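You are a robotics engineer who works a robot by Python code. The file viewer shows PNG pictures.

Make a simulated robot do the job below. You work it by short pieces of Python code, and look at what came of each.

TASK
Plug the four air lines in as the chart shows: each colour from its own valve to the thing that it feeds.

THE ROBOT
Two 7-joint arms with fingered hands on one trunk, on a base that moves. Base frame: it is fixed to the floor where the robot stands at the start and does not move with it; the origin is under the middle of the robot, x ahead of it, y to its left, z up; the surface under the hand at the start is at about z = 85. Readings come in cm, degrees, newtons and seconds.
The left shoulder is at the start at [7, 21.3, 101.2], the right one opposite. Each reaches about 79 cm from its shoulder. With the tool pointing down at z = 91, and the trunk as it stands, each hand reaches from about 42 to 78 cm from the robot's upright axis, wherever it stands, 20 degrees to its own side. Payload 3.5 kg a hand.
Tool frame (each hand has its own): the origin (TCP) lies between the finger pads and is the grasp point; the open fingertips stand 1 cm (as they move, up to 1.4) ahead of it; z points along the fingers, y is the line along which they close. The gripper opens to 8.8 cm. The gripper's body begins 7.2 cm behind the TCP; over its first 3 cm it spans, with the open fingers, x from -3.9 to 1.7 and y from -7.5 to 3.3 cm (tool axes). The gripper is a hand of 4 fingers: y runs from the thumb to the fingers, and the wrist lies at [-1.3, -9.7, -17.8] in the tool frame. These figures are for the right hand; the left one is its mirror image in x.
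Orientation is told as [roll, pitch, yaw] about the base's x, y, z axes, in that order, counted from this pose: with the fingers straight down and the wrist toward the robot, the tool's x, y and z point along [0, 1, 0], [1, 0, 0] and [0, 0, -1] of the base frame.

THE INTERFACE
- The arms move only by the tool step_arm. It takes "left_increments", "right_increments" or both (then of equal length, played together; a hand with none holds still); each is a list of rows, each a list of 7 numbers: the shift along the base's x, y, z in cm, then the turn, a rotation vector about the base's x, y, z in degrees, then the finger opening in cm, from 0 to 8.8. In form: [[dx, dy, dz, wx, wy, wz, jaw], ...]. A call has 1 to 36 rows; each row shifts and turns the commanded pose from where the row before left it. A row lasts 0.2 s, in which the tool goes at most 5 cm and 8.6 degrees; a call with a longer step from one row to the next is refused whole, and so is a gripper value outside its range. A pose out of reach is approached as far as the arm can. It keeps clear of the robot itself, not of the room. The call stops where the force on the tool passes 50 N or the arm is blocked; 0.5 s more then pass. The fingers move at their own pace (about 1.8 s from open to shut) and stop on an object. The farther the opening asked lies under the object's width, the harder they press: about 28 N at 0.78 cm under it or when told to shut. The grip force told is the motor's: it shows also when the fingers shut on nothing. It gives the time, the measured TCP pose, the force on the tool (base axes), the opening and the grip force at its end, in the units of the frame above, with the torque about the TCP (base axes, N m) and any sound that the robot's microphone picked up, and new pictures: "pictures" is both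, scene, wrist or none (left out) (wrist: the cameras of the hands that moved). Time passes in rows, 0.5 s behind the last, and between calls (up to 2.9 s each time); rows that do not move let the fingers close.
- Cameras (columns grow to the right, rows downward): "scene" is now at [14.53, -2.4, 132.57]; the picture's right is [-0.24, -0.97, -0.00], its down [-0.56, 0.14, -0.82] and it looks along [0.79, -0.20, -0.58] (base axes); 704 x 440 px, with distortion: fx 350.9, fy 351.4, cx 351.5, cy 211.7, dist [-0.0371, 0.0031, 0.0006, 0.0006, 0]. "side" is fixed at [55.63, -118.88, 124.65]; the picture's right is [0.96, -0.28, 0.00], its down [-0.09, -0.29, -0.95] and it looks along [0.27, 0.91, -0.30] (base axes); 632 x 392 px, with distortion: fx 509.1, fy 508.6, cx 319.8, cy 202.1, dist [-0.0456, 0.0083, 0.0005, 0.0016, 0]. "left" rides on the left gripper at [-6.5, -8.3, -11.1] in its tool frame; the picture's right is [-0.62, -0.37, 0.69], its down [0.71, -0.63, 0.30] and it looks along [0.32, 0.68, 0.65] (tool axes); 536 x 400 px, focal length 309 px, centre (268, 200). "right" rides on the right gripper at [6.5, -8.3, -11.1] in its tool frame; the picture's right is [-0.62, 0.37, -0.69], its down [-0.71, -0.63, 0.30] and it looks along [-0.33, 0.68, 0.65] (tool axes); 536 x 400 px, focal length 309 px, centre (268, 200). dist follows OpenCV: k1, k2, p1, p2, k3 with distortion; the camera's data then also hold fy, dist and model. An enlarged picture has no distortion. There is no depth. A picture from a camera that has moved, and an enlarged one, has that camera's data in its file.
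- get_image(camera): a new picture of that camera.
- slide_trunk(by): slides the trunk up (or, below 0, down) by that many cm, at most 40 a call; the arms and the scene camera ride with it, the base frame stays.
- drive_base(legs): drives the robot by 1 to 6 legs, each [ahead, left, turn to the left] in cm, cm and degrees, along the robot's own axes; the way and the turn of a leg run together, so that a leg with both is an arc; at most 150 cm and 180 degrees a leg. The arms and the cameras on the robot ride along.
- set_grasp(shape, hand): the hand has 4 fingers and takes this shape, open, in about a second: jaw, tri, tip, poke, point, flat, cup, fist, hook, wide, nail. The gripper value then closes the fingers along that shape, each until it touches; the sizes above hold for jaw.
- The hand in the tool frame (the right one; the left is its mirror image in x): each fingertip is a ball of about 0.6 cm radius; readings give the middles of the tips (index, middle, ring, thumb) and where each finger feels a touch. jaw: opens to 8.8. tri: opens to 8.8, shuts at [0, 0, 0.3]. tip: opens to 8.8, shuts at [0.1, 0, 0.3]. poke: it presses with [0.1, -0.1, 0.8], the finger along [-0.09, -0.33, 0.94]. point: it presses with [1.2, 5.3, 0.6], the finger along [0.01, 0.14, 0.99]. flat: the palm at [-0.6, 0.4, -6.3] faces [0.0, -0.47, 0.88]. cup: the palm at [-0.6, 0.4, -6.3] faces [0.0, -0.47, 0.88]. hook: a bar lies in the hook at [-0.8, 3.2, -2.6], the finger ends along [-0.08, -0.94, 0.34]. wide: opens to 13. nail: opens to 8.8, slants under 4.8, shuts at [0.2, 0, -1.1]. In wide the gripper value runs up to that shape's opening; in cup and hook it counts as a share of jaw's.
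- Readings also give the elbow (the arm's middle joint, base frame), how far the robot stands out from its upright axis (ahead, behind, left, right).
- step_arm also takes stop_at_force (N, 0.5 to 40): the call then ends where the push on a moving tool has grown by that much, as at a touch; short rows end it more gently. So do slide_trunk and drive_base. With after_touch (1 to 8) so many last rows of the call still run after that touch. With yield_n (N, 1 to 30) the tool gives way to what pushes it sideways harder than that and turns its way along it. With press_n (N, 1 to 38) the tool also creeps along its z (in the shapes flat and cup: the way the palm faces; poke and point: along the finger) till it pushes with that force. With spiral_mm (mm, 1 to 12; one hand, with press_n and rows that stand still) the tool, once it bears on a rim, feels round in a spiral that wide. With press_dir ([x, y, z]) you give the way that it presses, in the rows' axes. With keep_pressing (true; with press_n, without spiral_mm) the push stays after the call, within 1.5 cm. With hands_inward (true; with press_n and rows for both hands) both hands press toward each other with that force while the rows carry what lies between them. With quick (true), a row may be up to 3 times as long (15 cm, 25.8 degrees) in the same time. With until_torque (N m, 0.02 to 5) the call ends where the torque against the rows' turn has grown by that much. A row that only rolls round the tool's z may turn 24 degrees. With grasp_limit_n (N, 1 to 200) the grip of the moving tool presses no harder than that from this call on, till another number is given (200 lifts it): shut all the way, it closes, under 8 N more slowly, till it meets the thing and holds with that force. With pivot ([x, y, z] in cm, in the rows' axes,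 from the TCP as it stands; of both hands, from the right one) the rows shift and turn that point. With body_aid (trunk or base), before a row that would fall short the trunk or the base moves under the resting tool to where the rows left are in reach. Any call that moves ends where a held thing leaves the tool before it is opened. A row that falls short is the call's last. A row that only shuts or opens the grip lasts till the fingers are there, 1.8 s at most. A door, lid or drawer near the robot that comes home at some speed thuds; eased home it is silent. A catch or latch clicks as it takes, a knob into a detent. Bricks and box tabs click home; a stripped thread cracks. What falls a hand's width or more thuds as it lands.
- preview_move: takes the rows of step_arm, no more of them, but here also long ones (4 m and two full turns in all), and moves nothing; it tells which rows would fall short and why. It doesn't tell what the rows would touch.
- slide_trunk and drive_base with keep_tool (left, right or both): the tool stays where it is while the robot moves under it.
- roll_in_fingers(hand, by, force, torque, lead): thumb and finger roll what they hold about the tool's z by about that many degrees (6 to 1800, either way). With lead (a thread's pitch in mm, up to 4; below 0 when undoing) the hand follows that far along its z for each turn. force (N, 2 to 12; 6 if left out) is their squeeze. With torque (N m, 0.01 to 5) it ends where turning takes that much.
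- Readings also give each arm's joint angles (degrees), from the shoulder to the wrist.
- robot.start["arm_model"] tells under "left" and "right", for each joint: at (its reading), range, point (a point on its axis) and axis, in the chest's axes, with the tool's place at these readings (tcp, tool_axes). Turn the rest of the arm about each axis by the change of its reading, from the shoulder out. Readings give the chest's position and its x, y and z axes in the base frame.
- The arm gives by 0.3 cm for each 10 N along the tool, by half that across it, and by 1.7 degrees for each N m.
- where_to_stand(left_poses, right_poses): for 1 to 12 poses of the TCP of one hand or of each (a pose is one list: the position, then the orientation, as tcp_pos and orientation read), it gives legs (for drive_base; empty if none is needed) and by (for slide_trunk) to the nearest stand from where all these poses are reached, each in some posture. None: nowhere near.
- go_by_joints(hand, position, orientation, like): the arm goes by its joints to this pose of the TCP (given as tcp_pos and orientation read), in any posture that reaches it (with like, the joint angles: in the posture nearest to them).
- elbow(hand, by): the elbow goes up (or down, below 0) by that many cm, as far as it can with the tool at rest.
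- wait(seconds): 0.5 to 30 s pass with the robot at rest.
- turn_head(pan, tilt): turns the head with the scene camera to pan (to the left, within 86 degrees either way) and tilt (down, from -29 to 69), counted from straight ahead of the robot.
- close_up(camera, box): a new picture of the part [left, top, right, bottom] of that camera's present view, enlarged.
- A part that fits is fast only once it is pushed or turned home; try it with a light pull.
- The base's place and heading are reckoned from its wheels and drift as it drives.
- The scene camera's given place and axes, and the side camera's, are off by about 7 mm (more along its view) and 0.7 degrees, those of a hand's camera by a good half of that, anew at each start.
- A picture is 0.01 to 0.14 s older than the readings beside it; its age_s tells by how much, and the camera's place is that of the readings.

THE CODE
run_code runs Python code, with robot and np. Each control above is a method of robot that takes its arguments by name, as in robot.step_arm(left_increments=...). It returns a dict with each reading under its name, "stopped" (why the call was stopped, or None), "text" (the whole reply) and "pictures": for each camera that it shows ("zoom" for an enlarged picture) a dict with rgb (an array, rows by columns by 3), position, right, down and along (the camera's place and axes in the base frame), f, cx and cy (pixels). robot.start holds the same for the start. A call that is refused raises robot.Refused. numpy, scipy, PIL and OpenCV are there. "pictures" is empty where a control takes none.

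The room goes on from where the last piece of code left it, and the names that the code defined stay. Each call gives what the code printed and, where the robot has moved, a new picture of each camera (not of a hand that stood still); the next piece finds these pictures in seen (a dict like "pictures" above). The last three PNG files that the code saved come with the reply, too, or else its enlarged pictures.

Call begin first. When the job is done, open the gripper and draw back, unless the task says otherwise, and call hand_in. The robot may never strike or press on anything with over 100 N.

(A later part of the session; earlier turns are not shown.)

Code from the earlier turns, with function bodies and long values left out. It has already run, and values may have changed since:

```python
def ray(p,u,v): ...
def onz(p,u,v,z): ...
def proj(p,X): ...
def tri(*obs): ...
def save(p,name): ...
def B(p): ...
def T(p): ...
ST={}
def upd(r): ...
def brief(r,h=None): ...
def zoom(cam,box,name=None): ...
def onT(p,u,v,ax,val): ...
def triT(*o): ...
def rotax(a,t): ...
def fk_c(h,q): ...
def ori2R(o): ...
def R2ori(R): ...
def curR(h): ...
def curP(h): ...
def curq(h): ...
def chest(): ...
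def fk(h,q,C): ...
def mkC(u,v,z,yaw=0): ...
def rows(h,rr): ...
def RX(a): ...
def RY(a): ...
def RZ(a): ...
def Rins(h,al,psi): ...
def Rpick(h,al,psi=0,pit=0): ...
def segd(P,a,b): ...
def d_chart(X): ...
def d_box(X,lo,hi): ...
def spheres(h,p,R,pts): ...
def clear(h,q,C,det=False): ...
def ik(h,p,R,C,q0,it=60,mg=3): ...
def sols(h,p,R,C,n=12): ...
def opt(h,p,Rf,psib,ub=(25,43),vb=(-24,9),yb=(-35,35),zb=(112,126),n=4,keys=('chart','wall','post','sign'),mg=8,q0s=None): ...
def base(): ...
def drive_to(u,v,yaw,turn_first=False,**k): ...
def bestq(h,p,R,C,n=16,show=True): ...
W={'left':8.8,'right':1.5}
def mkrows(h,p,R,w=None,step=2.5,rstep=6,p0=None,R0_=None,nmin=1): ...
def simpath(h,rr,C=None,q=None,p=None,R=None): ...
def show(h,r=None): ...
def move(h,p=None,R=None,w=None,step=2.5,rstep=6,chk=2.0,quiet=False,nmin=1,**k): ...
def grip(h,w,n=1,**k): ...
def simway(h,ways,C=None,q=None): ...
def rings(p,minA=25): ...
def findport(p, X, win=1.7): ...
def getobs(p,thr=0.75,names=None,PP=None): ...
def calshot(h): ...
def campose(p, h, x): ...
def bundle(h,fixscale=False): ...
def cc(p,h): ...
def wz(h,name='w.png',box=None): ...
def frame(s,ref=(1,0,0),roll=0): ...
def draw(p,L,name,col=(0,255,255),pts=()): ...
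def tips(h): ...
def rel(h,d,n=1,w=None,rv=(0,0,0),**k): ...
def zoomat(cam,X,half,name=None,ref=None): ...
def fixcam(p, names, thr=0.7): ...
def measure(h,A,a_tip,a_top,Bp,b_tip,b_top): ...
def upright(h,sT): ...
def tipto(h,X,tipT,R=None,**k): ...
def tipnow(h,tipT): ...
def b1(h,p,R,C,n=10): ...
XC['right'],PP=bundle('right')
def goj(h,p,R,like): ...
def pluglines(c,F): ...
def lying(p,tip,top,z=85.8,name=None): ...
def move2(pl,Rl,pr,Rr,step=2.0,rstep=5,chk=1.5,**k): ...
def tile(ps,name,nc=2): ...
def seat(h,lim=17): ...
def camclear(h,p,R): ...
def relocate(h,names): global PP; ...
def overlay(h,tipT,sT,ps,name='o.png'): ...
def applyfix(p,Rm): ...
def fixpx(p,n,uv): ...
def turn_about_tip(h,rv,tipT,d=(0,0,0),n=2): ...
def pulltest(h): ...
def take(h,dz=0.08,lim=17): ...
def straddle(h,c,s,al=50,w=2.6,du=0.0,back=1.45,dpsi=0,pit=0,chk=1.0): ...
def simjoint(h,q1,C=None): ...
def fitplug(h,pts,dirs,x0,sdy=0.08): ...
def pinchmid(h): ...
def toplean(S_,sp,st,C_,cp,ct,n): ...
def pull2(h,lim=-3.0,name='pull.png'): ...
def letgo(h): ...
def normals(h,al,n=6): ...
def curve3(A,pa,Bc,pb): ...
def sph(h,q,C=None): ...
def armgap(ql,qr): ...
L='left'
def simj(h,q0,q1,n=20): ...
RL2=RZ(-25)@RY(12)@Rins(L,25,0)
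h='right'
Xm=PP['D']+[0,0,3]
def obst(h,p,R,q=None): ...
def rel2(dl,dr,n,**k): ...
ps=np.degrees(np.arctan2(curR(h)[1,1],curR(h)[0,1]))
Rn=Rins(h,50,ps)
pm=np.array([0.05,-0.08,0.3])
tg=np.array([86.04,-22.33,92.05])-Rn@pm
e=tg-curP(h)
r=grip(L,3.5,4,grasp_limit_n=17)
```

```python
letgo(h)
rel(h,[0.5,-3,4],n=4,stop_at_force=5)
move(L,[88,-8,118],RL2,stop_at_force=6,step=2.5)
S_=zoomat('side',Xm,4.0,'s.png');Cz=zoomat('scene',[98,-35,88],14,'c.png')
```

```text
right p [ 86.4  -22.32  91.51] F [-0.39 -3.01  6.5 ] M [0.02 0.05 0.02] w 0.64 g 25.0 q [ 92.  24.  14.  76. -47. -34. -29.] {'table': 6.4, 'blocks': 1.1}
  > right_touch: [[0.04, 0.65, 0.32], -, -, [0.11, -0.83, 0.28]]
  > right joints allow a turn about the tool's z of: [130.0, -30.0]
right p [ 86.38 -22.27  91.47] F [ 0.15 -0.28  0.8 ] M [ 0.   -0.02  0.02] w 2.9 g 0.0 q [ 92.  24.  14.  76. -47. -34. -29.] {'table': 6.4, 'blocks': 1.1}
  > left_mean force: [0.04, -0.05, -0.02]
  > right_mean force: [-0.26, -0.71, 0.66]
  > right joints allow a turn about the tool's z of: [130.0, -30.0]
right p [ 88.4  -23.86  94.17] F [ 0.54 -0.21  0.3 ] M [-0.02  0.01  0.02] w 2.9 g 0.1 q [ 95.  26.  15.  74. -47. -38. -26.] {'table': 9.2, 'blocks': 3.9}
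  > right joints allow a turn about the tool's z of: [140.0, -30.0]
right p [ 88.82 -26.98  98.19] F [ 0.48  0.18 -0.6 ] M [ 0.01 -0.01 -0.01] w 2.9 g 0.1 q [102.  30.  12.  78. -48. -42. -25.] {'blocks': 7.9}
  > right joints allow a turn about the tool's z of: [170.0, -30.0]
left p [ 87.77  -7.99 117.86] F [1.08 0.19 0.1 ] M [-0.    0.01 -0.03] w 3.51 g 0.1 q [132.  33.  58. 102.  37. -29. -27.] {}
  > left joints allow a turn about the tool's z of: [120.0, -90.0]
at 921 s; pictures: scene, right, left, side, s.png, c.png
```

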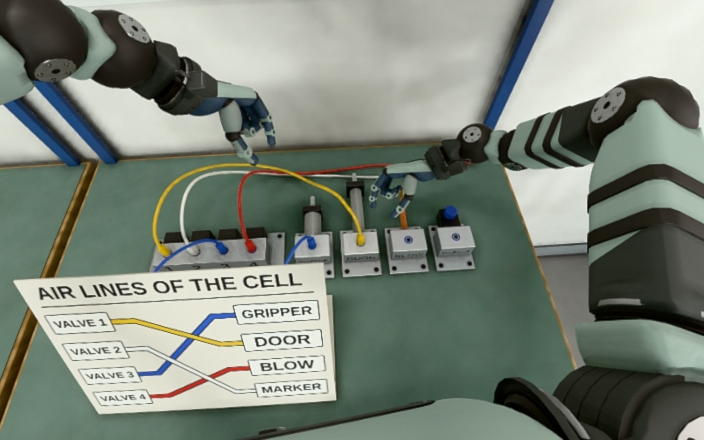

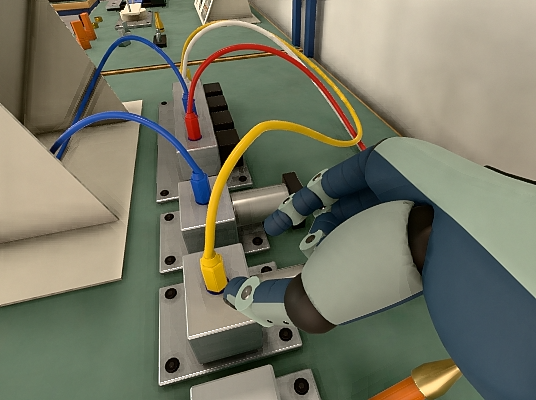

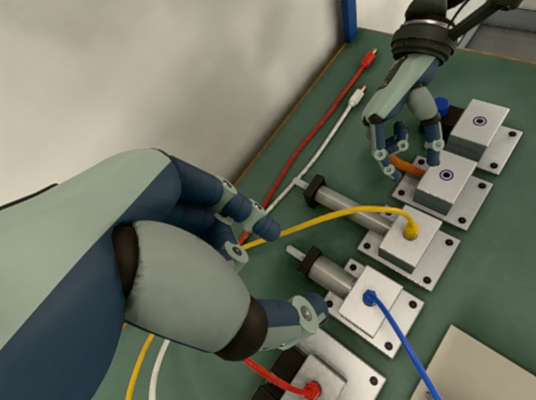

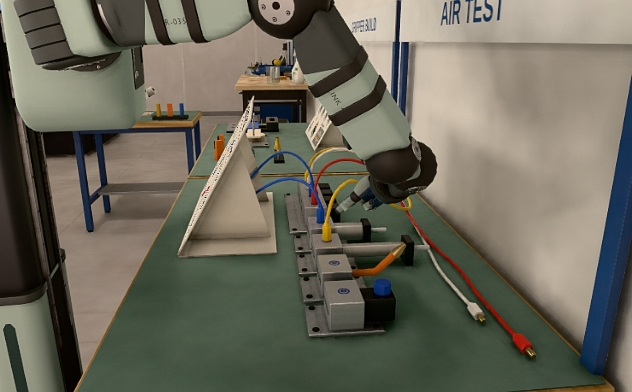

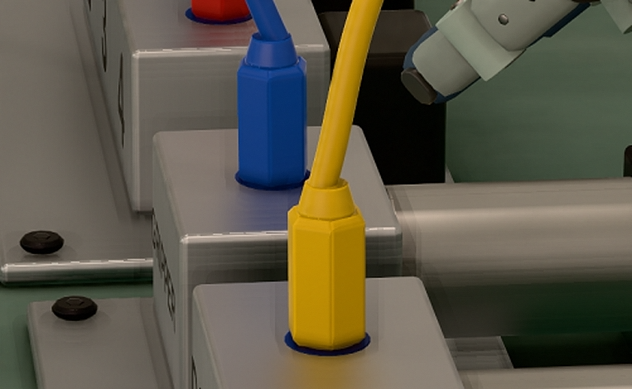

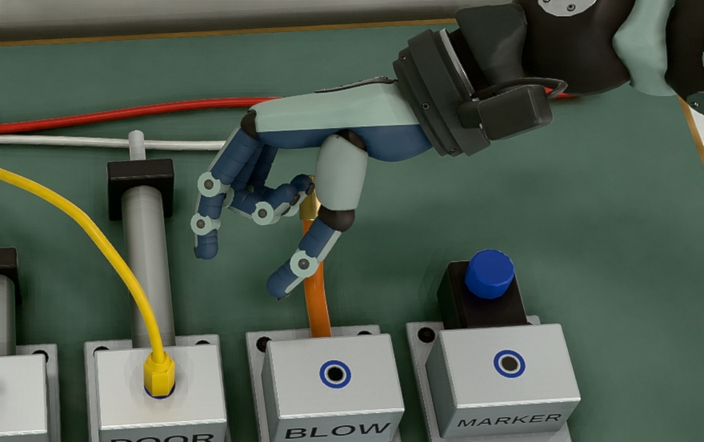

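```python
Rp=Rpick(h,50,0,6)
ways=[([92,-36,104],Rins(h,45,40)),([100,-46,102],Rpick(h,90,10,10)),([107,-52,96],Rp),([108.6,-52,91.5],Rp)]
simway(h,ways+[([109.4,-52,86],Rp)])
for p_,R_ in ways: 
    r=move(h,p_,R_,stop_at_force=6,quiet=True)
    if r['stopped']: break
show(h)
Wp=wz(h,'w.png',[106,150,266,310]);S_=zoomat('side',[109.4,-53,86],3.5,'s.png')
```

```text
[ 92. -36. 104.] e 0 [118.  40.   1.  84. -46. -41. -23.] {'blocks': (8.8, 21)}
[100. -46. 102.] e 0 [130.  14. -16.  92. -14. -11. -18.] {'wall': (10.8, 18), 'post': (11.6, 18)}
[107. -52.  96.] e 0 [104.  -5. -20.  71.  17.  -4.  -9.] {'wall': (4.5, 18), 'blocks': (10.1, 15), 'post': (5.2, 20)}
[108.6 -52.   91.5] e 0 [ 94.  -3. -21.  58.  18.  -7.  -9.] {'table': (7.5, 20), 'wall': (2.9, 18), 'blocks': (7.4, 15), 'post': (4.4, 20)}
[109.4 -52.   86. ] e 0 [ 80.  -1. -22.  40.  19. -12.  -8.] {'table': (2.0, 20), 'wall': (2.1, 18), 'blocks': (5.6, 15), 'post': (4.1, 18)}
right p [108.43 -52.08  91.49] F [-0.42 -1.09 -0.4 ] M [ 0.02 -0.03  0.  ] w 2.9 g 0.0 q [ 95.  -4. -21.  60.  18.  -6.  -9.] {'table': 7.7, 'wall': 3.3, 'blocks': 7.2, 'post': 4.4}
at 939 s; pictures: scene, right, side, w.png, s.png
```

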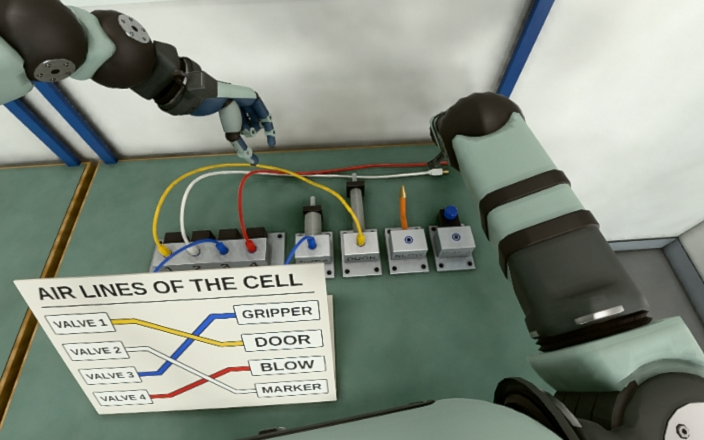

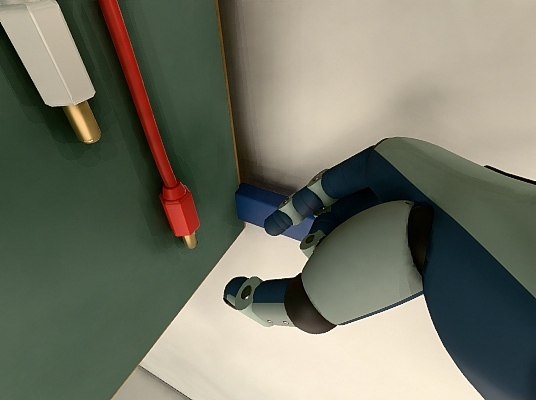

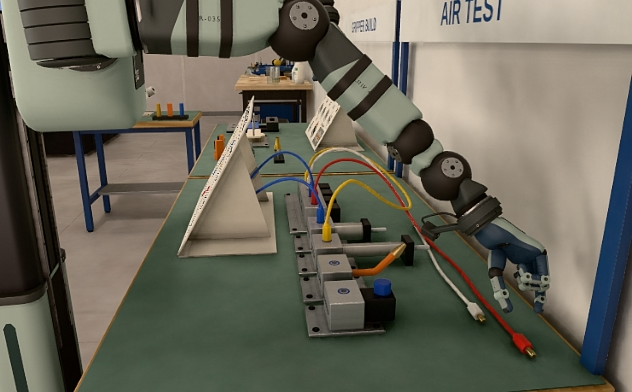

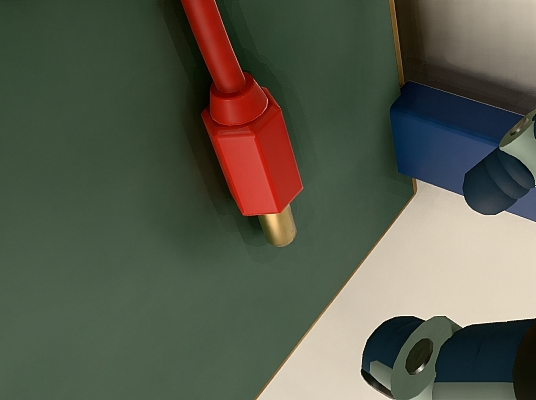

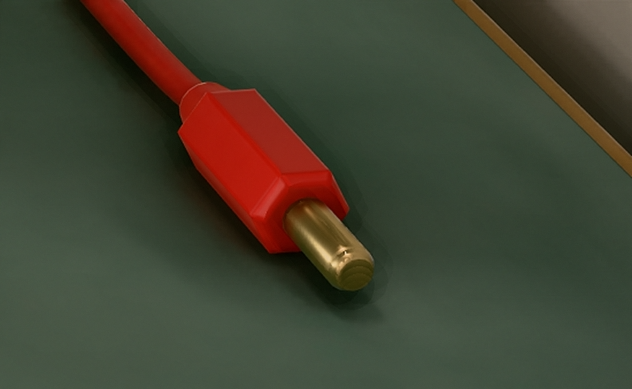

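```python
cr,sr=lying(Wp,(282,235),(231,84),z=85.85)
print('side',onT(S_,356,275,2,85.8),onT(S_,196,96,2,85.8))
print(obst(h,[109.4,-52,86],Rpick(h,50,0,8)))
straddle(h,cr,sr,al=50,w=2.3,du=0.0,back=1.6,pit=8)
S0=zoomat('side',cr+[0,1,0.2],2.6,'s0.png')
W[h]=0
r=robot.step_arm(**rows(h,[[0,0,-0.03,0,0,0,0]]+[[0,0,0,0,0,0,0]]*4),grasp_limit_n=12);upd(r);show(h,r);print(tips(h))
normals(h,50,4)
Wp=wz(h,'w.png');S_=zoomat('side',cr+[0,1,0.2],2.6,'s.png')
```

```text
tip [109.27 -55.25  85.85] top [109.2  -50.31  85.85] len 4.95 dir -89.2 hexfront [109.25 -53.68  85.85]
side [109.14 -54.89  85.8 ] [109.07 -49.69  85.8 ]
{'e': 0, 'nozzle': (4.5, 15), 'knob': (5.7, 15), 'cyl': (12.5, 15), 'blk': (10.2, 15), 'table': (1.9, 20)}
right p [109.28 -52.05  86.27] F [-0.72  0.08  1.9 ] M [ 0.   -0.02 -0.03] w 2.38 g 0.1 q [ 82.  -1. -22.  42.  18. -12. -10.] {'table': 2.3, 'wall': 2.2, 'blocks': 5.5, 'post': 4.2}
  STOPPED stopped in row 7 (right hand): the force on the tool changed by as much as was asked; the commanded pose now lies on the row's line, as far along as the tool got
  > right_touch: [[0.3, 1.8, 1.0], -, -, -]
  > right joints allow a turn about the tool's z of: [20.0, -30.0]
  > stopped in row 7 (right hand): the force on the tool changed by as much as was asked; the commanded pose now lies on the row's line, as far along as the tool got
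goal [109.23 -52.08  85.85] tips [array([110.91, -52.17,  85.79]), array([107.42, -52.31,  86.26])]
right p [109.28 -52.05  86.22] F [0.99 0.17 1.9 ] M [-0.01  0.03  0.  ] w 1.03 g 12.2 q [ 82.  -0. -22.  42.  18. -12. -10.] {'table': 2.3, 'wall': 2.2, 'blocks': 5.5, 'post': 4.2}
  > left_mean force: [-0.17, 0.05, 0.19]
  > right_mean force: [-0.08, -0.23, 2.91]
  > right_touch: [[-0.01, 0.76, 0.31], -, -, [0.14, -0.75, 0.23]]
  > right joints allow a turn about the tool's z of: [20.0, -30.0]
[array([110.35, -52.15,  85.82]), array([108.11, -52.21,  86.19])]
[[-0.04  0.84  0.28]
 [ 0.09 -0.78  0.34]
 [ 0.06  1.12  0.27]
 [ 0.01 -1.15  0.23]] g 12.1 w 1.03
outward comps -0.05309623640545035 0.13920997765002455 sep 1.625
at 947 s; pictures: scene, right, side, s0.png, w.png, s.png
```

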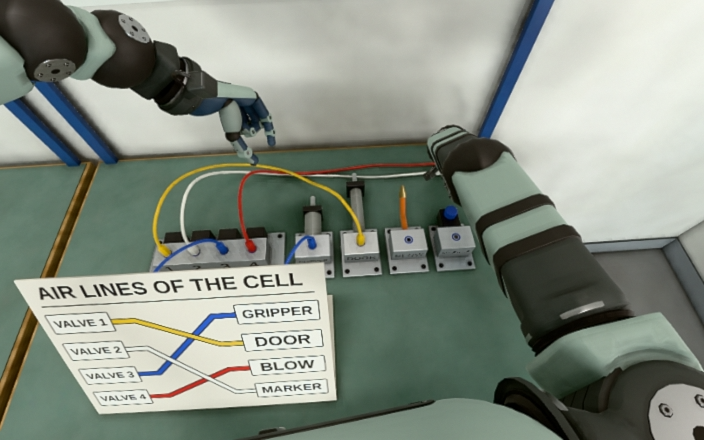

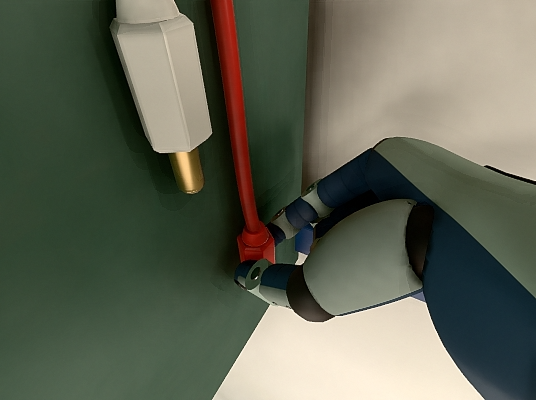

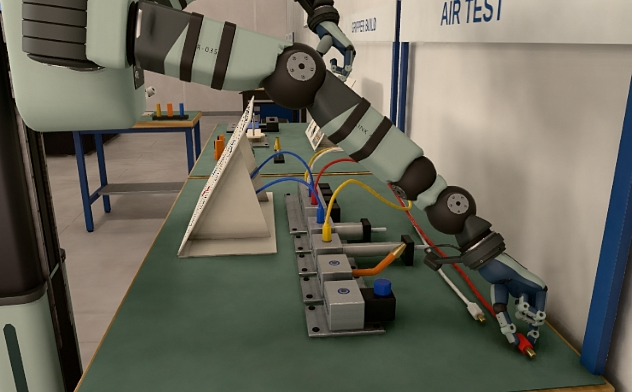

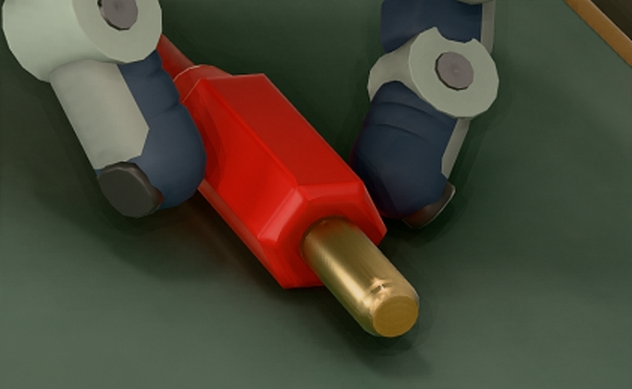

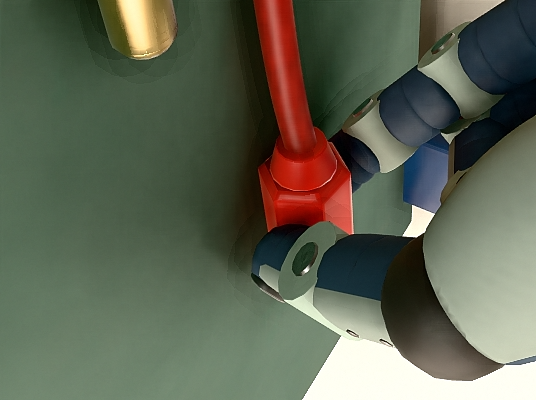

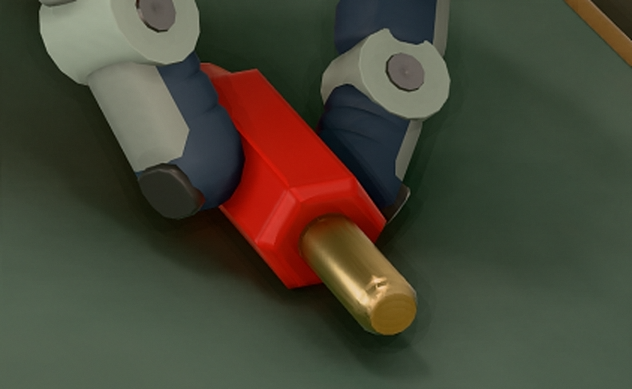

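```python
r=grip(h,0,2,grasp_limit_n=17)
ax=curR(h)[:,1];pmid=np.array([0.03,0,0.3])
for a in (8,-8):
    turn_about_tip(h,ax*a,pmid,n=4)
normals(h,50,3)
rel(h,[0,0,1.0],n=6)
normals(h,50,6)
Wp=wz(h,'w.png');S_=zoomat('side',cr+[0,1,0.8],2.6,'s.png')
```

```text
right p [109.33 -52.15  86.32] F [ 0.43 -0.13  0.7 ] M [-0.01 -0.02  0.03] w 0.94 g 14.4 q [ 86.   4. -18.  44.  11. -12.  -9.] {'table': 2.7, 'wall': 2.0, 'blocks': 6.5, 'post': 3.4}
  > right_touch: [[0.02, 0.73, 0.24], -, -, [0.21, -0.81, 0.24]]
  > right joints allow a turn about the tool's z of: [30.0, -30.0]
right p [109.31 -52.07  86.19] F [-0.93  0.65  3.1 ] M [ 0.01 -0.03  0.03] w 1.07 g 15.4 q [ 82.  -1. -22.  42.  18. -12. -10.] {'table': 2.3, 'wall': 2.2, 'blocks': 5.5, 'post': 4.3}
  > right_touch: [[-0.04, 0.7, 0.28], -, -, [0.22, -0.81, 0.39]]
  > right joints allow a turn about the tool's z of: [20.0, -30.0]
[[-0.04  0.76  0.35]
 [ 0.2  -0.7   0.33]
 [ 0.07  1.    0.42]
 [ 0.24 -1.06  0.13]] g 17.0 w 0.88
outward comps -0.12218712271822604 0.12494390275927075 sep 1.4566666666666668
right p [109.27 -52.01  87.15] F [-0.36 -0.27  0.4 ] M [ 0.   -0.01 -0.02] w 1.0 g 7.1 q [ 84.  -1. -21.  45.  17. -11. -10.] {'table': 3.3, 'wall': 2.2, 'blocks': 5.8, 'post': 4.2}
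  > right_touch: [[0.11, 0.73, 0.33], -, -, [0.16, -0.72, 0.19]]
  > right joints allow a turn about the tool's z of: [30.0, -40.0]
[[ 0.11  0.78  0.3 ]
 [ 0.13 -0.81  0.3 ]
 [ 0.1   1.05  0.35]
 [ 0.1  -1.18  0.2 ]] g 7.9 w 1.02
outward comps -0.03743633752885871 0.09654852917386345 sep 1.5916666666666666
at 955 s; pictures: scene, right, side, w.png, s.png
```

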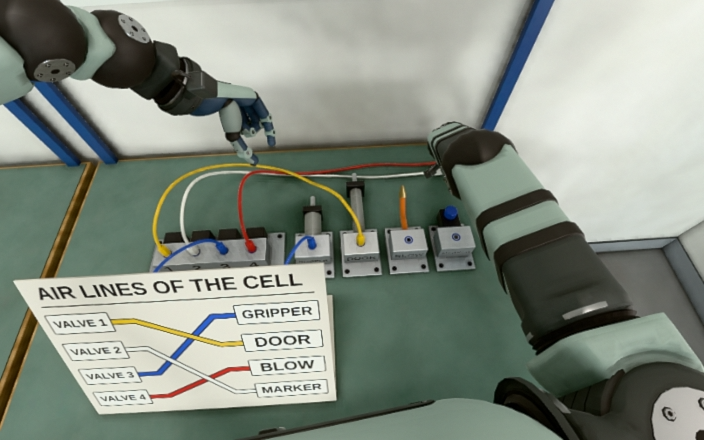

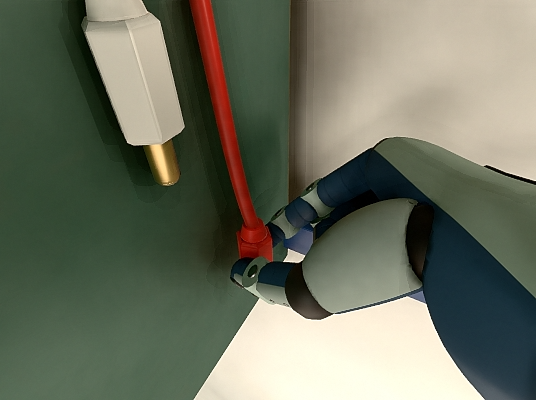

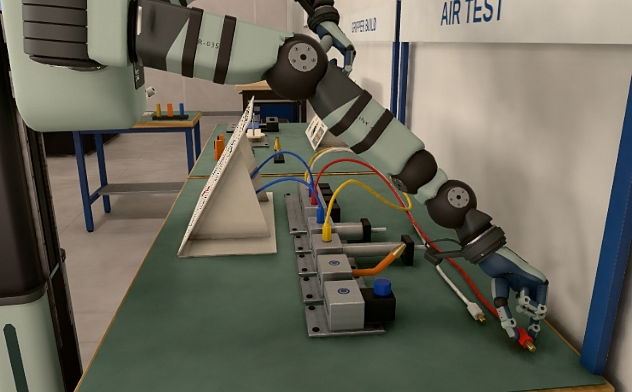

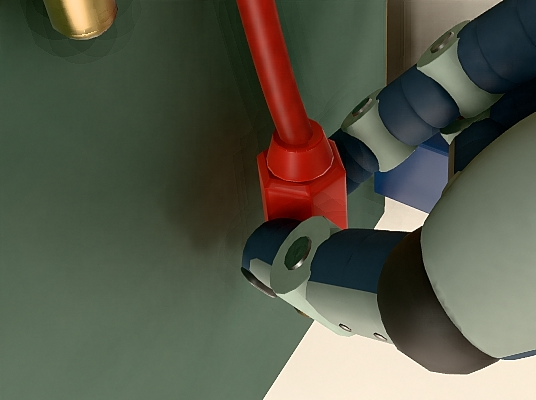

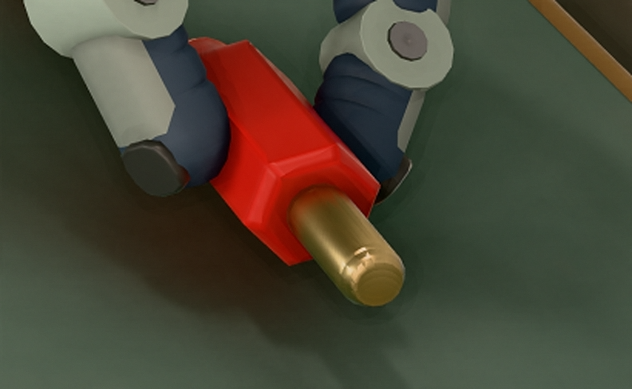

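```python
r=grip(h,0,2,grasp_limit_n=27);show(h,r)
Rq=curR(h)
ways=[([107.5,-51,92],Rq),([102,-48,97],RZ(5)@RX(28)@Rq),([95,-45,100],RZ(18)@RX(50)@Rq)]
simway(h,ways)
for p_,R_ in ways:
    print(obst(h,p_,R_))
    r=move(h,p_,R_,step=1.2,rstep=4,stop_at_force=6)
    if r['stopped']: break
Wp=wz(h,'w.png');S_=zoomat('side',[96,-33,97],10,'s.png');Cz=zoomat('scene',[96,-32,97],12,'c.png')
```

```text
right p [109.27 -52.02  87.12] F [ 0.09 -0.49 -0.7 ] M [-0.02 -0.01 -0.04] w 1.06 g 12.2 q [ 84.  -1. -21.  45.  17. -11. -10.] {'table': 3.2, 'wall': 2.1, 'blocks': 5.8, 'post': 4.2}
  > left_mean force: [0.09, -0.32, -0.38]
  > right_mean force: [0.01, -0.01, -0.38]
  > right_touch: [[0.07, 0.69, 0.35], -, -, [0.03, -0.75, 0.3]]
  > right joints allow a turn about the tool's z of: [30.0, -40.0]
[107.5 -51.   92. ] e 0 [ 97.  -5. -20.  64.  17.  -6. -10.] {'table': (4.6, 20), 'wall': (2.7, 18), 'blocks': (5.9, 15), 'post': (4.7, 18)}
[102. -48.  97.] e 0 [120.   9. -17.  90. -10.   3. -19.] {'table': (9.1, 20), 'wall': (5.0, 18), 'blocks': (8.5, 15), 'post': (6.6, 18)}
[ 95. -45. 100.] e 0 [129.  24. -22.  99. -34.  -8. -35.] {'wall': (10.7, 18), 'blocks': (11.5, 19), 'post': (11.2, 18)}
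{'e': 0, 'nozzle': (4.8, 15), 'knob': (7.0, 15), 'cyl': (13.8, 15), 'blk': (10.6, 15), 'table': (7.9, 20)}
right p [107.6  -50.97  92.07] F [-0.54  0.21 -0.2 ] M [ 0.04 -0.    0.  ] w 1.06 g 11.8 q [ 98.  -5. -20.  65.  17.  -5. -10.] {'table': 8.2, 'wall': 4.0, 'blocks': 7.3, 'post': 6.0}
  > right_touch: [[0.15, 0.68, 0.31], -, -, [0.08, -0.89, 0.38]]
  > right joints allow a turn about the tool's z of: [50.0, -60.0]
{'e': 0, 'nozzle': (15.0, 15), 'knob': (11.4, 19), 'cyl': (22.6, 15), 'blk': (14.2, 19), 'table': (13.6, 20)}
right p [101.85 -48.28  97.1 ] F [-0.65  0.8   0.2 ] M [-0.    0.01  0.04] w 1.05 g 12.3 q [121.   9. -17.  90. -10.   2. -19.] {'wall': 9.6, 'blocks': 11.8, 'post': 10.0}
  > right_touch: [[0.05, 0.7, 0.29], -, -, [0.07, -0.82, 0.31]]
  > right joints allow a turn about the tool's z of: [120.0, -80.0]
{'e': 0, 'nozzle': (13.8, 20), 'knob': (11.4, 20), 'cyl': (22.8, 20), 'blk': (13.7, 19), 'table': (16.7, 20)}
right p [ 94.89 -44.77  99.98] F [ 0.34  0.97 -0.4 ] M [-0.02 -0.01  0.02] w 1.05 g 12.1 q [130.  24. -21. 100. -33.  -8. -35.] {}
  > right_touch: [[0.12, 0.67, 0.31], -, -, [0.09, -0.79, 0.32]]
  > right joints allow a turn about the tool's z of: [290.0, -70.0]
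at 966 s; pictures: scene, right, side, w.png, s.png, c.png
```

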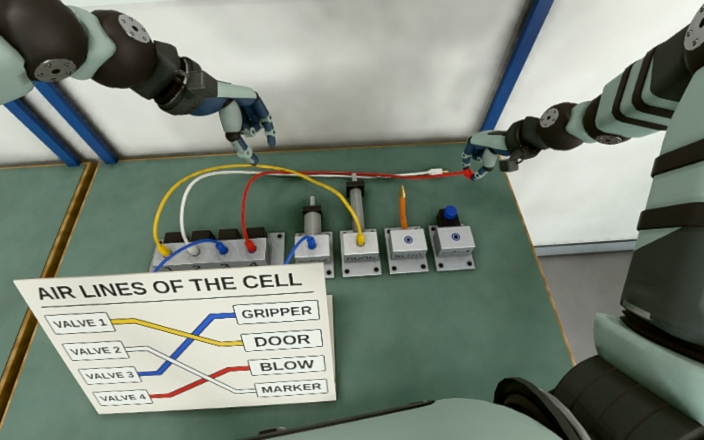

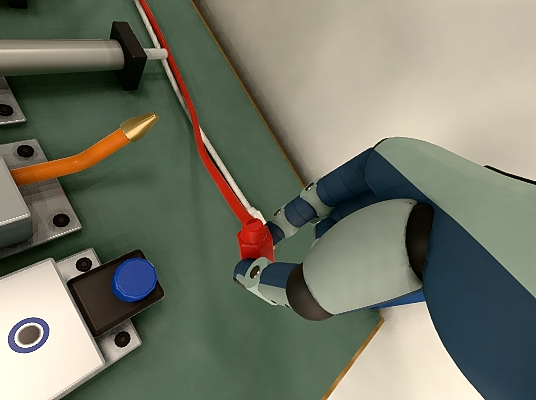

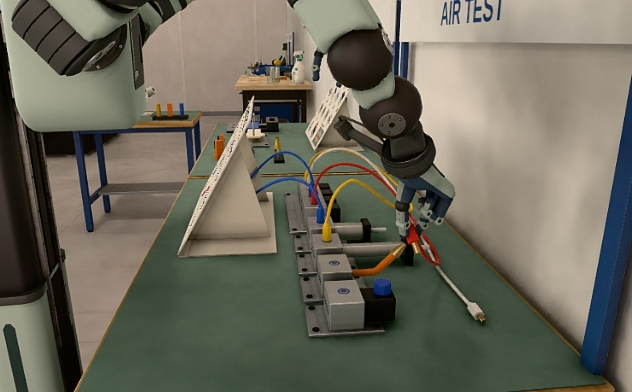

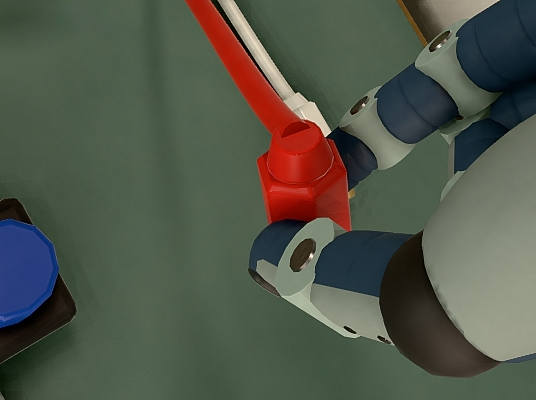

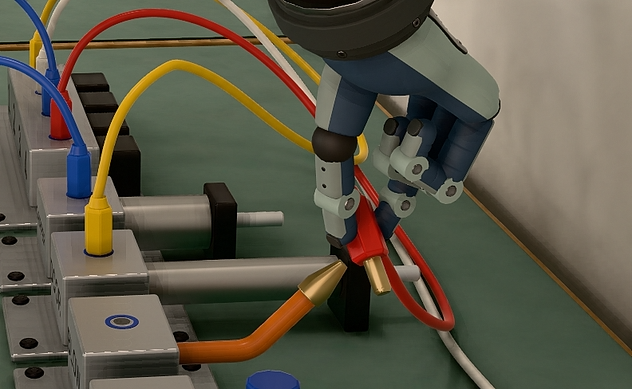

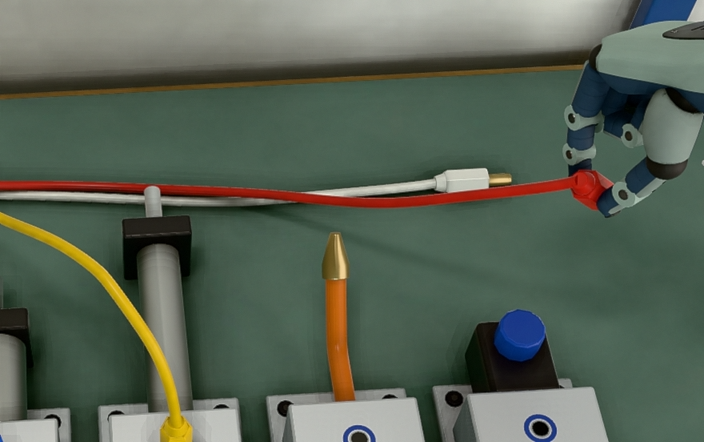

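```python
C1=zoomat('scene',curP(h)+[0,2,0],3.5,'c.png');S1=zoomat('side',curP(h)+[1,2,-1],4.5,'s.png')
Lp=cc(robot.get_image(camera=L)['pictures'][L],L);u_,v_=proj(Lp,B(curP(h)));print(u_,v_)
if 30<u_<520 and 20<v_<390: zoom(L,[max(0,u_-70),max(0,v_-45),min(536,u_+50),min(400,v_+75)],'l.png')
```

```text
436.9526464279561 34.76799924767627
at 966 s; pictures: c.png, s.png, l.png
```

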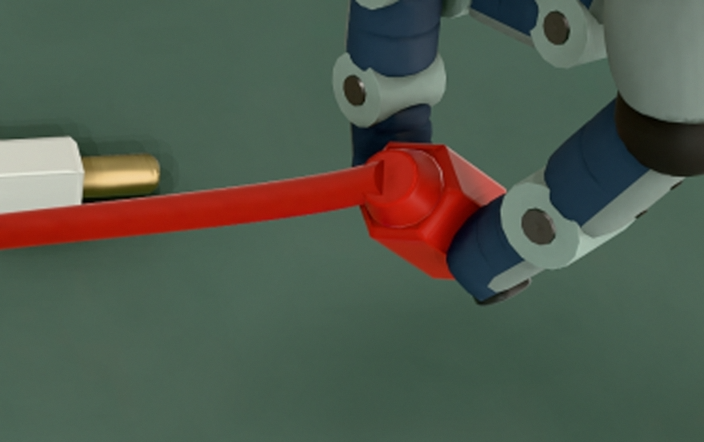

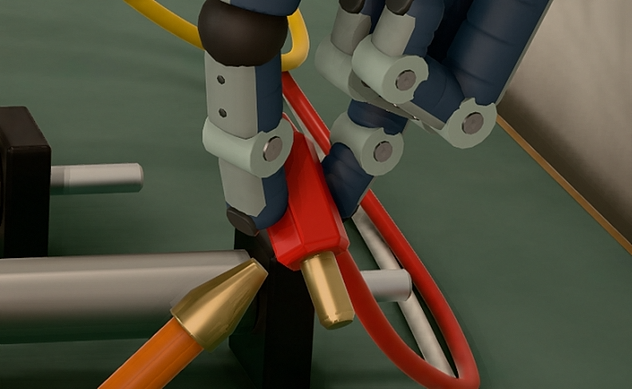

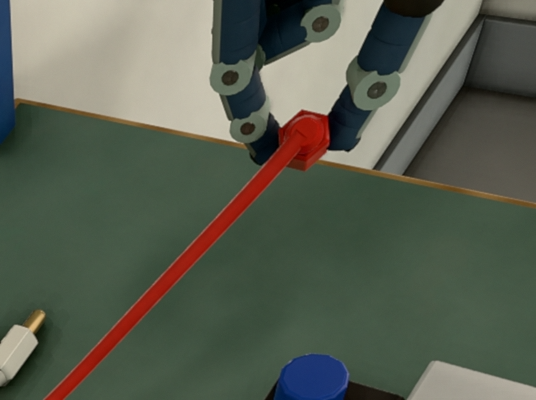

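```python
ways=[([97,-37,103],RZ(22)@RX(58)@Rq),([96,-30,103],RZ(30)@RX(68)@Rq),([88,-30.5,99],Rins(h,45,48))]
simway(h,ways)
for p_,R_ in ways:
    q_=ik(h,np.array(p_,float),R_,chest(),curq(h))[0];print(obst(h,p_,R_),armgap(curq(L),q_))
    r=move(h,p_,R_,step=1.2,rstep=4,stop_at_force=5)
    if r['stopped']: break
Wp=wz(h,'w.png');S_=zoomat('side',[92,-30,94],8,'s.png');Cz=zoomat('scene',[94,-27,94],11,'c.png')
```

```text
[ 97. -37. 103.] e 0 [129.  21. -12.  94. -34. -15. -26.] {}
[ 96. -30. 103.] e 0 [123.  21.  -4.  89. -39. -22. -23.] {}
[ 88.  -30.5  99. ] e 0 [111.  31.  -1.  87. -51. -34. -28.] {'blocks': (8.9, 21)}
{'e': 0, 'nozzle': (11.9, 20), 'knob': (14.3, 19), 'cyl': (18.8, 20), 'blk': (16.9, 19), 'table': (19.7, 20)} (27.0, (np.int64(20), np.int64(15)))
right p [ 97.18 -37.24 103.14] F [-0.34 -0.36  0.4 ] M [0.   0.03 0.  ] w 1.05 g 11.8 q [130.  21. -13.  94. -34. -15. -27.] {}
  > right_touch: [[0.05, 0.78, 0.34], -, -, [0.12, -0.79, 0.3]]
  > right joints allow a turn about the tool's z of: [170.0, -60.0]
{'e': 0, 'nozzle': (10.6, 21), 'knob': (15.4, 19), 'cyl': (15.4, 20), 'blk': (16.4, 19), 'table': (19.2, 21)} (23.3, (np.int64(20), np.int64(15)))
right p [ 95.95 -29.88 102.99] F [-0.65  0.8  -0.5 ] M [ 0.02 -0.03  0.03] w 1.03 g 12.7 q [123.  21.  -4.  90. -39. -21. -24.] {}
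  > right_touch: [[0.09, 0.77, 0.35], -, -, [0.08, -0.77, 0.35]]
  > right joints allow a turn about the tool's z of: [170.0, -50.0]
{'e': 0, 'nozzle': (7.9, 18), 'knob': (9.6, 14), 'cyl': (12.2, 20), 'blk': (9.4, 21), 'table': (14.2, 21)} (26.5, (np.int64(20), np.int64(20)))
right p [ 88.09 -30.58  98.79] F [ 0.51 -0.62 -0.3 ] M [-0.01 -0.02 -0.01] w 0.86 g 12.0 q [111.  31.  -1.  88. -51. -33. -29.] {'blocks': 8.7}
  > right_touch: [[0.59, 0.65, 0.36], -, -, [-0.05, -0.64, 0.15]]
  > right joints allow a turn about the tool's z of: [190.0, -40.0]
at 978 s; pictures: scene, right, side, w.png, s.png, c.png
```

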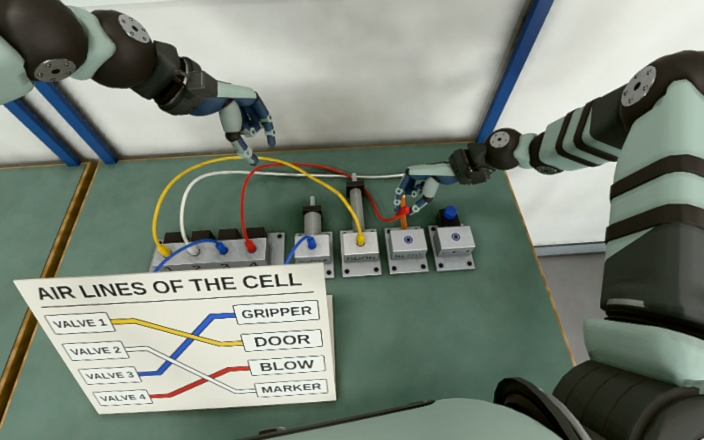

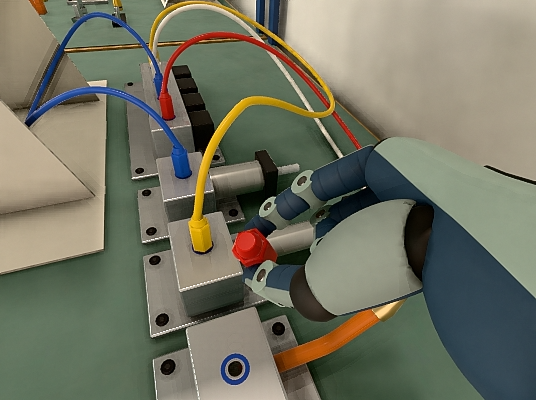

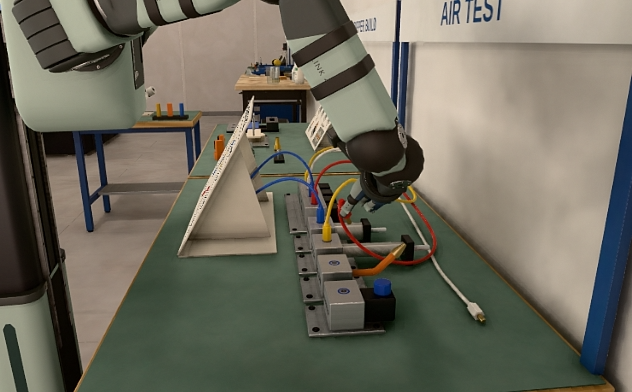

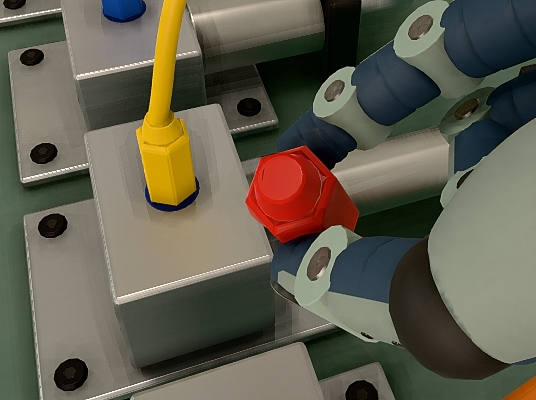

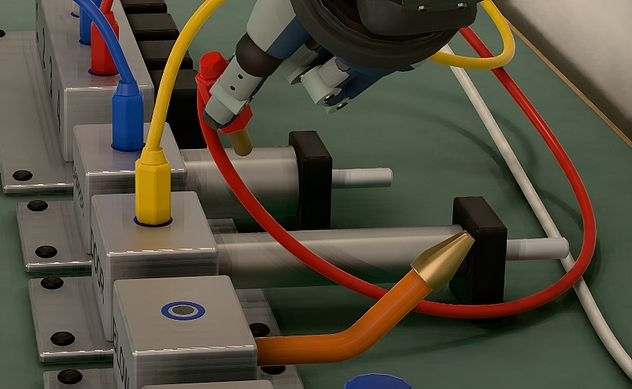

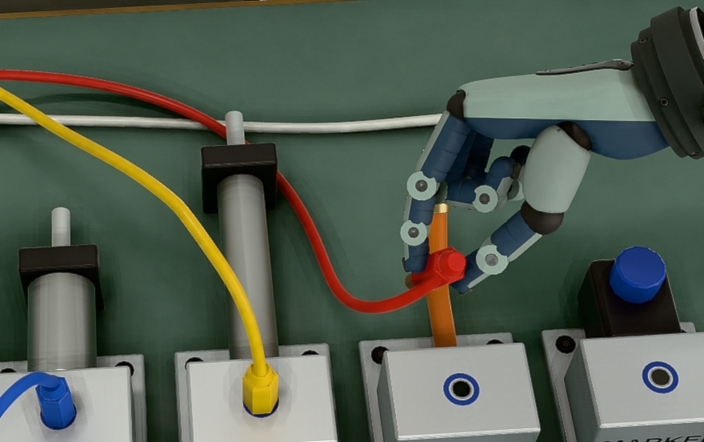

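```python
ways=[([95,-30.5,100],RZ(25)@RX(55)@Rq),([101,-36,100],RZ(10)@RX(35)@Rq),([102,-45,98],RZ(5)@RX(10)@Rq)]
simway(h,ways)
for p_,R_ in ways:
    print(obst(h,p_,R_))
    r=move(h,p_,R_,step=1.2,rstep=4,stop_at_force=5)
    if r['stopped']: break
Wp=wz(h,'w.png');S_=zoomat('side',[101,-38,93],8,'s.png');Cz=zoomat('scene',[101,-34,93],11,'c.png')
```

```text
[ 95.  -30.5 100. ] e 0 [126.  12.  -7. 101. -30.  -5. -26.] {'blocks': (9.2, 21)}
[101. -36. 100.] e 0 [126.   1.  -9.  96. -10.   1. -12.] {'wall': (10.3, 18)}
[102. -45.  98.] e 0 [119.  -9. -15.  93.   8.   4.  -9.] {'wall': (9.6, 18), 'blocks': (11.9, 19)}
{'e': 0, 'nozzle': (8.3, 21), 'knob': (13.4, 19), 'cyl': (13.1, 20), 'blk': (13.5, 19), 'table': (16.7, 20)}
right p [ 94.96 -30.32 100.06] F [-0.25  0.26  0.7 ] M [-0.    0.01 -0.01] w 0.87 g 12.0 q [127.  12.  -7. 102. -29.  -4. -27.] {}
  > right_touch: [[0.6, 0.56, 0.3], -, -, [-0.05, -0.72, 0.22]]
  > right joints allow a turn about the tool's z of: [210.0, -80.0]
{'e': 0, 'nozzle': (10.1, 20), 'knob': (13.5, 19), 'cyl': (15.6, 20), 'blk': (16.0, 19), 'table': (16.7, 20)}
right p [100.93 -35.84  99.83] F [ 0.43 -0.13  0.9 ] M [0.04 0.03 0.01] w 0.87 g 12.4 q [127.   1.  -9.  96. -10.   2. -13.] {'wall': 10.6}
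  > right_touch: [[0.61, 0.6, 0.32], -, -, [-0.1, -0.67, 0.17]]
  > right joints allow a turn about the tool's z of: [130.0, -90.0]
{'e': 0, 'nozzle': (11.3, 15), 'knob': (10.8, 19), 'cyl': (17.2, 15), 'blk': (14.0, 15), 'table': (14.2, 20)}
right p [102.07 -45.48  98.04] F [-0.69  0.49 -0.8 ] M [-0.01  0.02 -0.02] w 0.86 g 12.5 q [119.  -8. -15.  94.   8.   5. -10.] {'wall': 9.8}
  > right_touch: [[0.62, 0.56, 0.31], -, -, [-0.04, -0.66, 0.22]]
  > right joints allow a turn about the tool's z of: [90.0, -100.0]
at 989 s; pictures: scene, right, side, w.png, s.png, c.png
```

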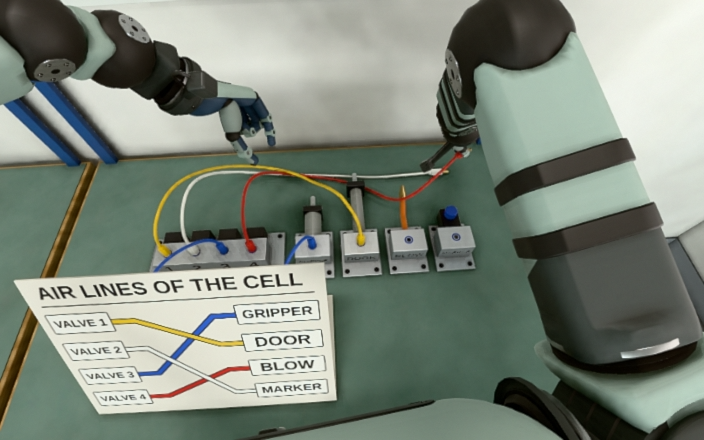

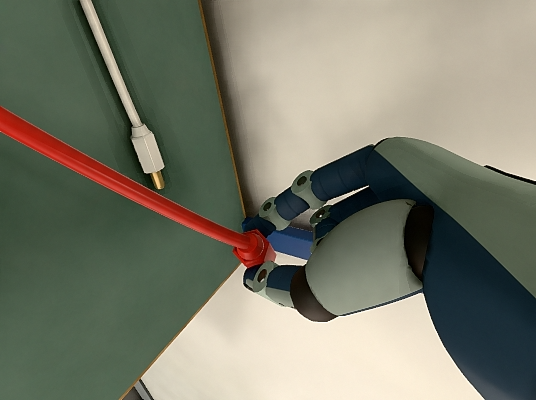

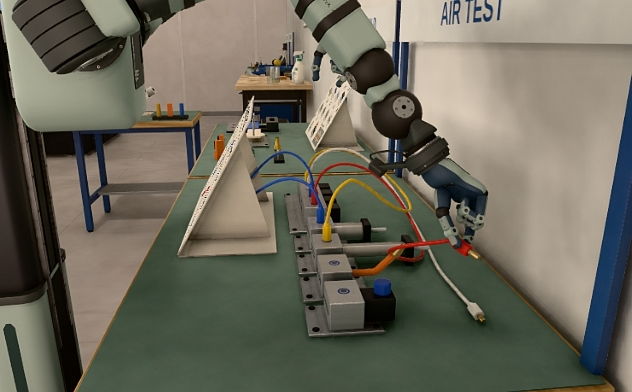

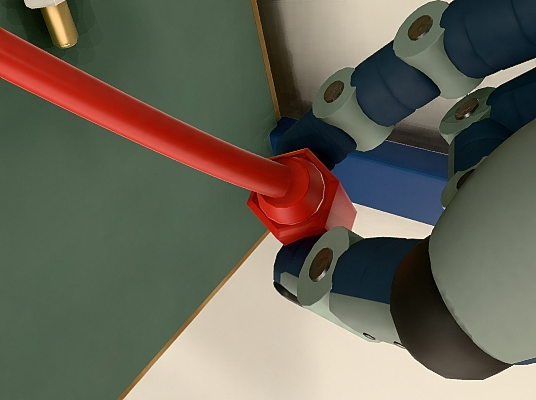

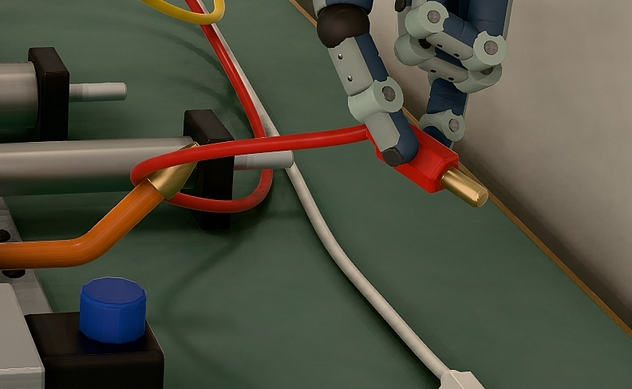

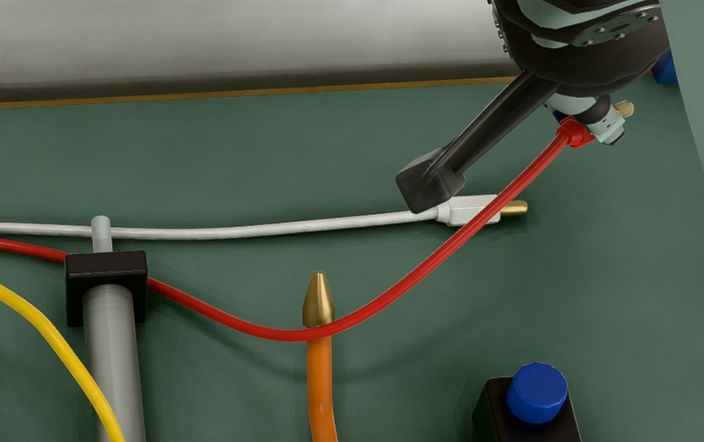

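```python
normals(h,50,4)
RL=RZ(-15)@RY(15)@Rins('left',38,0);RL2=RZ(-25)@RY(12)@Rins(L,25,0)
Rcap=RZ(15)@RX(48)@Rq
for (bu,bv,yaw) in [(41,-18,6.5),(41,-23,0),(41,-23,-8),(41,-23,-15),(41,-18,-8)]:
    C=mkC(bu+0.2,bv,126,yaw);print((bu,bv,yaw))
    for nm,hh,P_,R_ in (('Lcap','left',[96,-39,97.5],RL),('LB','left',[88.2,-29.6,101],RL2),('LM','left',[88.2,-39.6,101],RL2),('Rcap','right',[96,-48,102],Rcap),('RB','right',PP['B']+[0.3,-0.1,1.2],Rins('right',50,50)),('RM','right',PP['M']+[0.3,-0.1,1.2],Rins('right',50,50))):
        so=[x for x in sols(hh,np.array(P_,float),R_,C,n=6) if x[1][0]>60]
        for x in so[:1]: print('   ',nm,x[1].round(0),{k:v for k,v in x[2].items() if v[0]<8 and k not in('blocks','table')})
```

```text
[[ 0.58  0.59  0.32]
 [-0.21 -0.72  0.18]
 [ 0.75  0.86  0.43]
 [-0.37 -0.98  0.17]] g 12.0 w 0.86
outward comps -0.19001670225778544 0.11594365322084729 sep 1.3125
(41, -18, 6.5)
    LB [107.  -5.  59.  83.  28.  -7. -14.] {}
    Rcap [ 60.  68. 132.  90.  71.   4. -87.] {}
    RB [ 92.  33.   4.  71. -61. -39. -24.] {}
    RM [ 86.  57.  41.  69.  -6. -65. -63.] {}
(41, -23, 0)
    Lcap [106. -17.  22.  63. -12. -14.  26.] {}
    LB [130. -20.   9.  98. -26.  -2.  16.] {}
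    LM [123. -20.  30.  84.  -3. -10.  16.] {}
    Rcap [100.  56.  74.  93.  49.  -3. -69.] {}
    RB [ 87.  34.  39.  76. -17. -45. -47.] {}
    RM [ 85.  34.  17.  59. -57. -53. -22.] {}
(41, -23, -8)
    Lcap [111. -13.  12.  74. -20.  -5.  32.] {}
    LB [120.  16.  39. 107.  15.   1.  -7.] {}
    LM [128. -20.  17.  93. -14.  -3.  24.] {}
    Rcap [125.   5.  -8.  87. -29. -13. -21.] {}
    RB [ 86.  17.  29.  63. -36. -48. -30.] {}
    RM [ 71.  21.  28.  29. -72. -63.  -0.] {}
(41, -23, -15)
    Lcap [115.  -6.   9.  83. -20.   0.  30.] {}
    LB [113.  34.  53. 113.  32.   7. -14.] {}
    LM [131. -20.   7. 100. -21.   2.  28.] {}
    Rcap [111.  24.  47.  79.  25. -18. -56.] {}
    RB [ 81.  12.  48.  56.  -8. -56. -48.] {}
    RM [ 69.  13.  42.  24. -53. -77. -14.] {}
(41, -18, -8)
    Lcap [107. -15.  20.  65. -10. -10.  31.] {}
    LB [131. -20.   8. 100. -24.   1.  22.] {}
    LM [113.  -8.  48.  82.  22.  -6.   4.] {}
    Rcap [124.  26.  13.  85.  -4. -21. -43.] {}
    RB [ 84.  22.  30.  59. -38. -54. -31.] {}
    RM [ 80.  33.  43.  50. -18. -72. -49.] {}
at 991 s; pictures: scene, side
```

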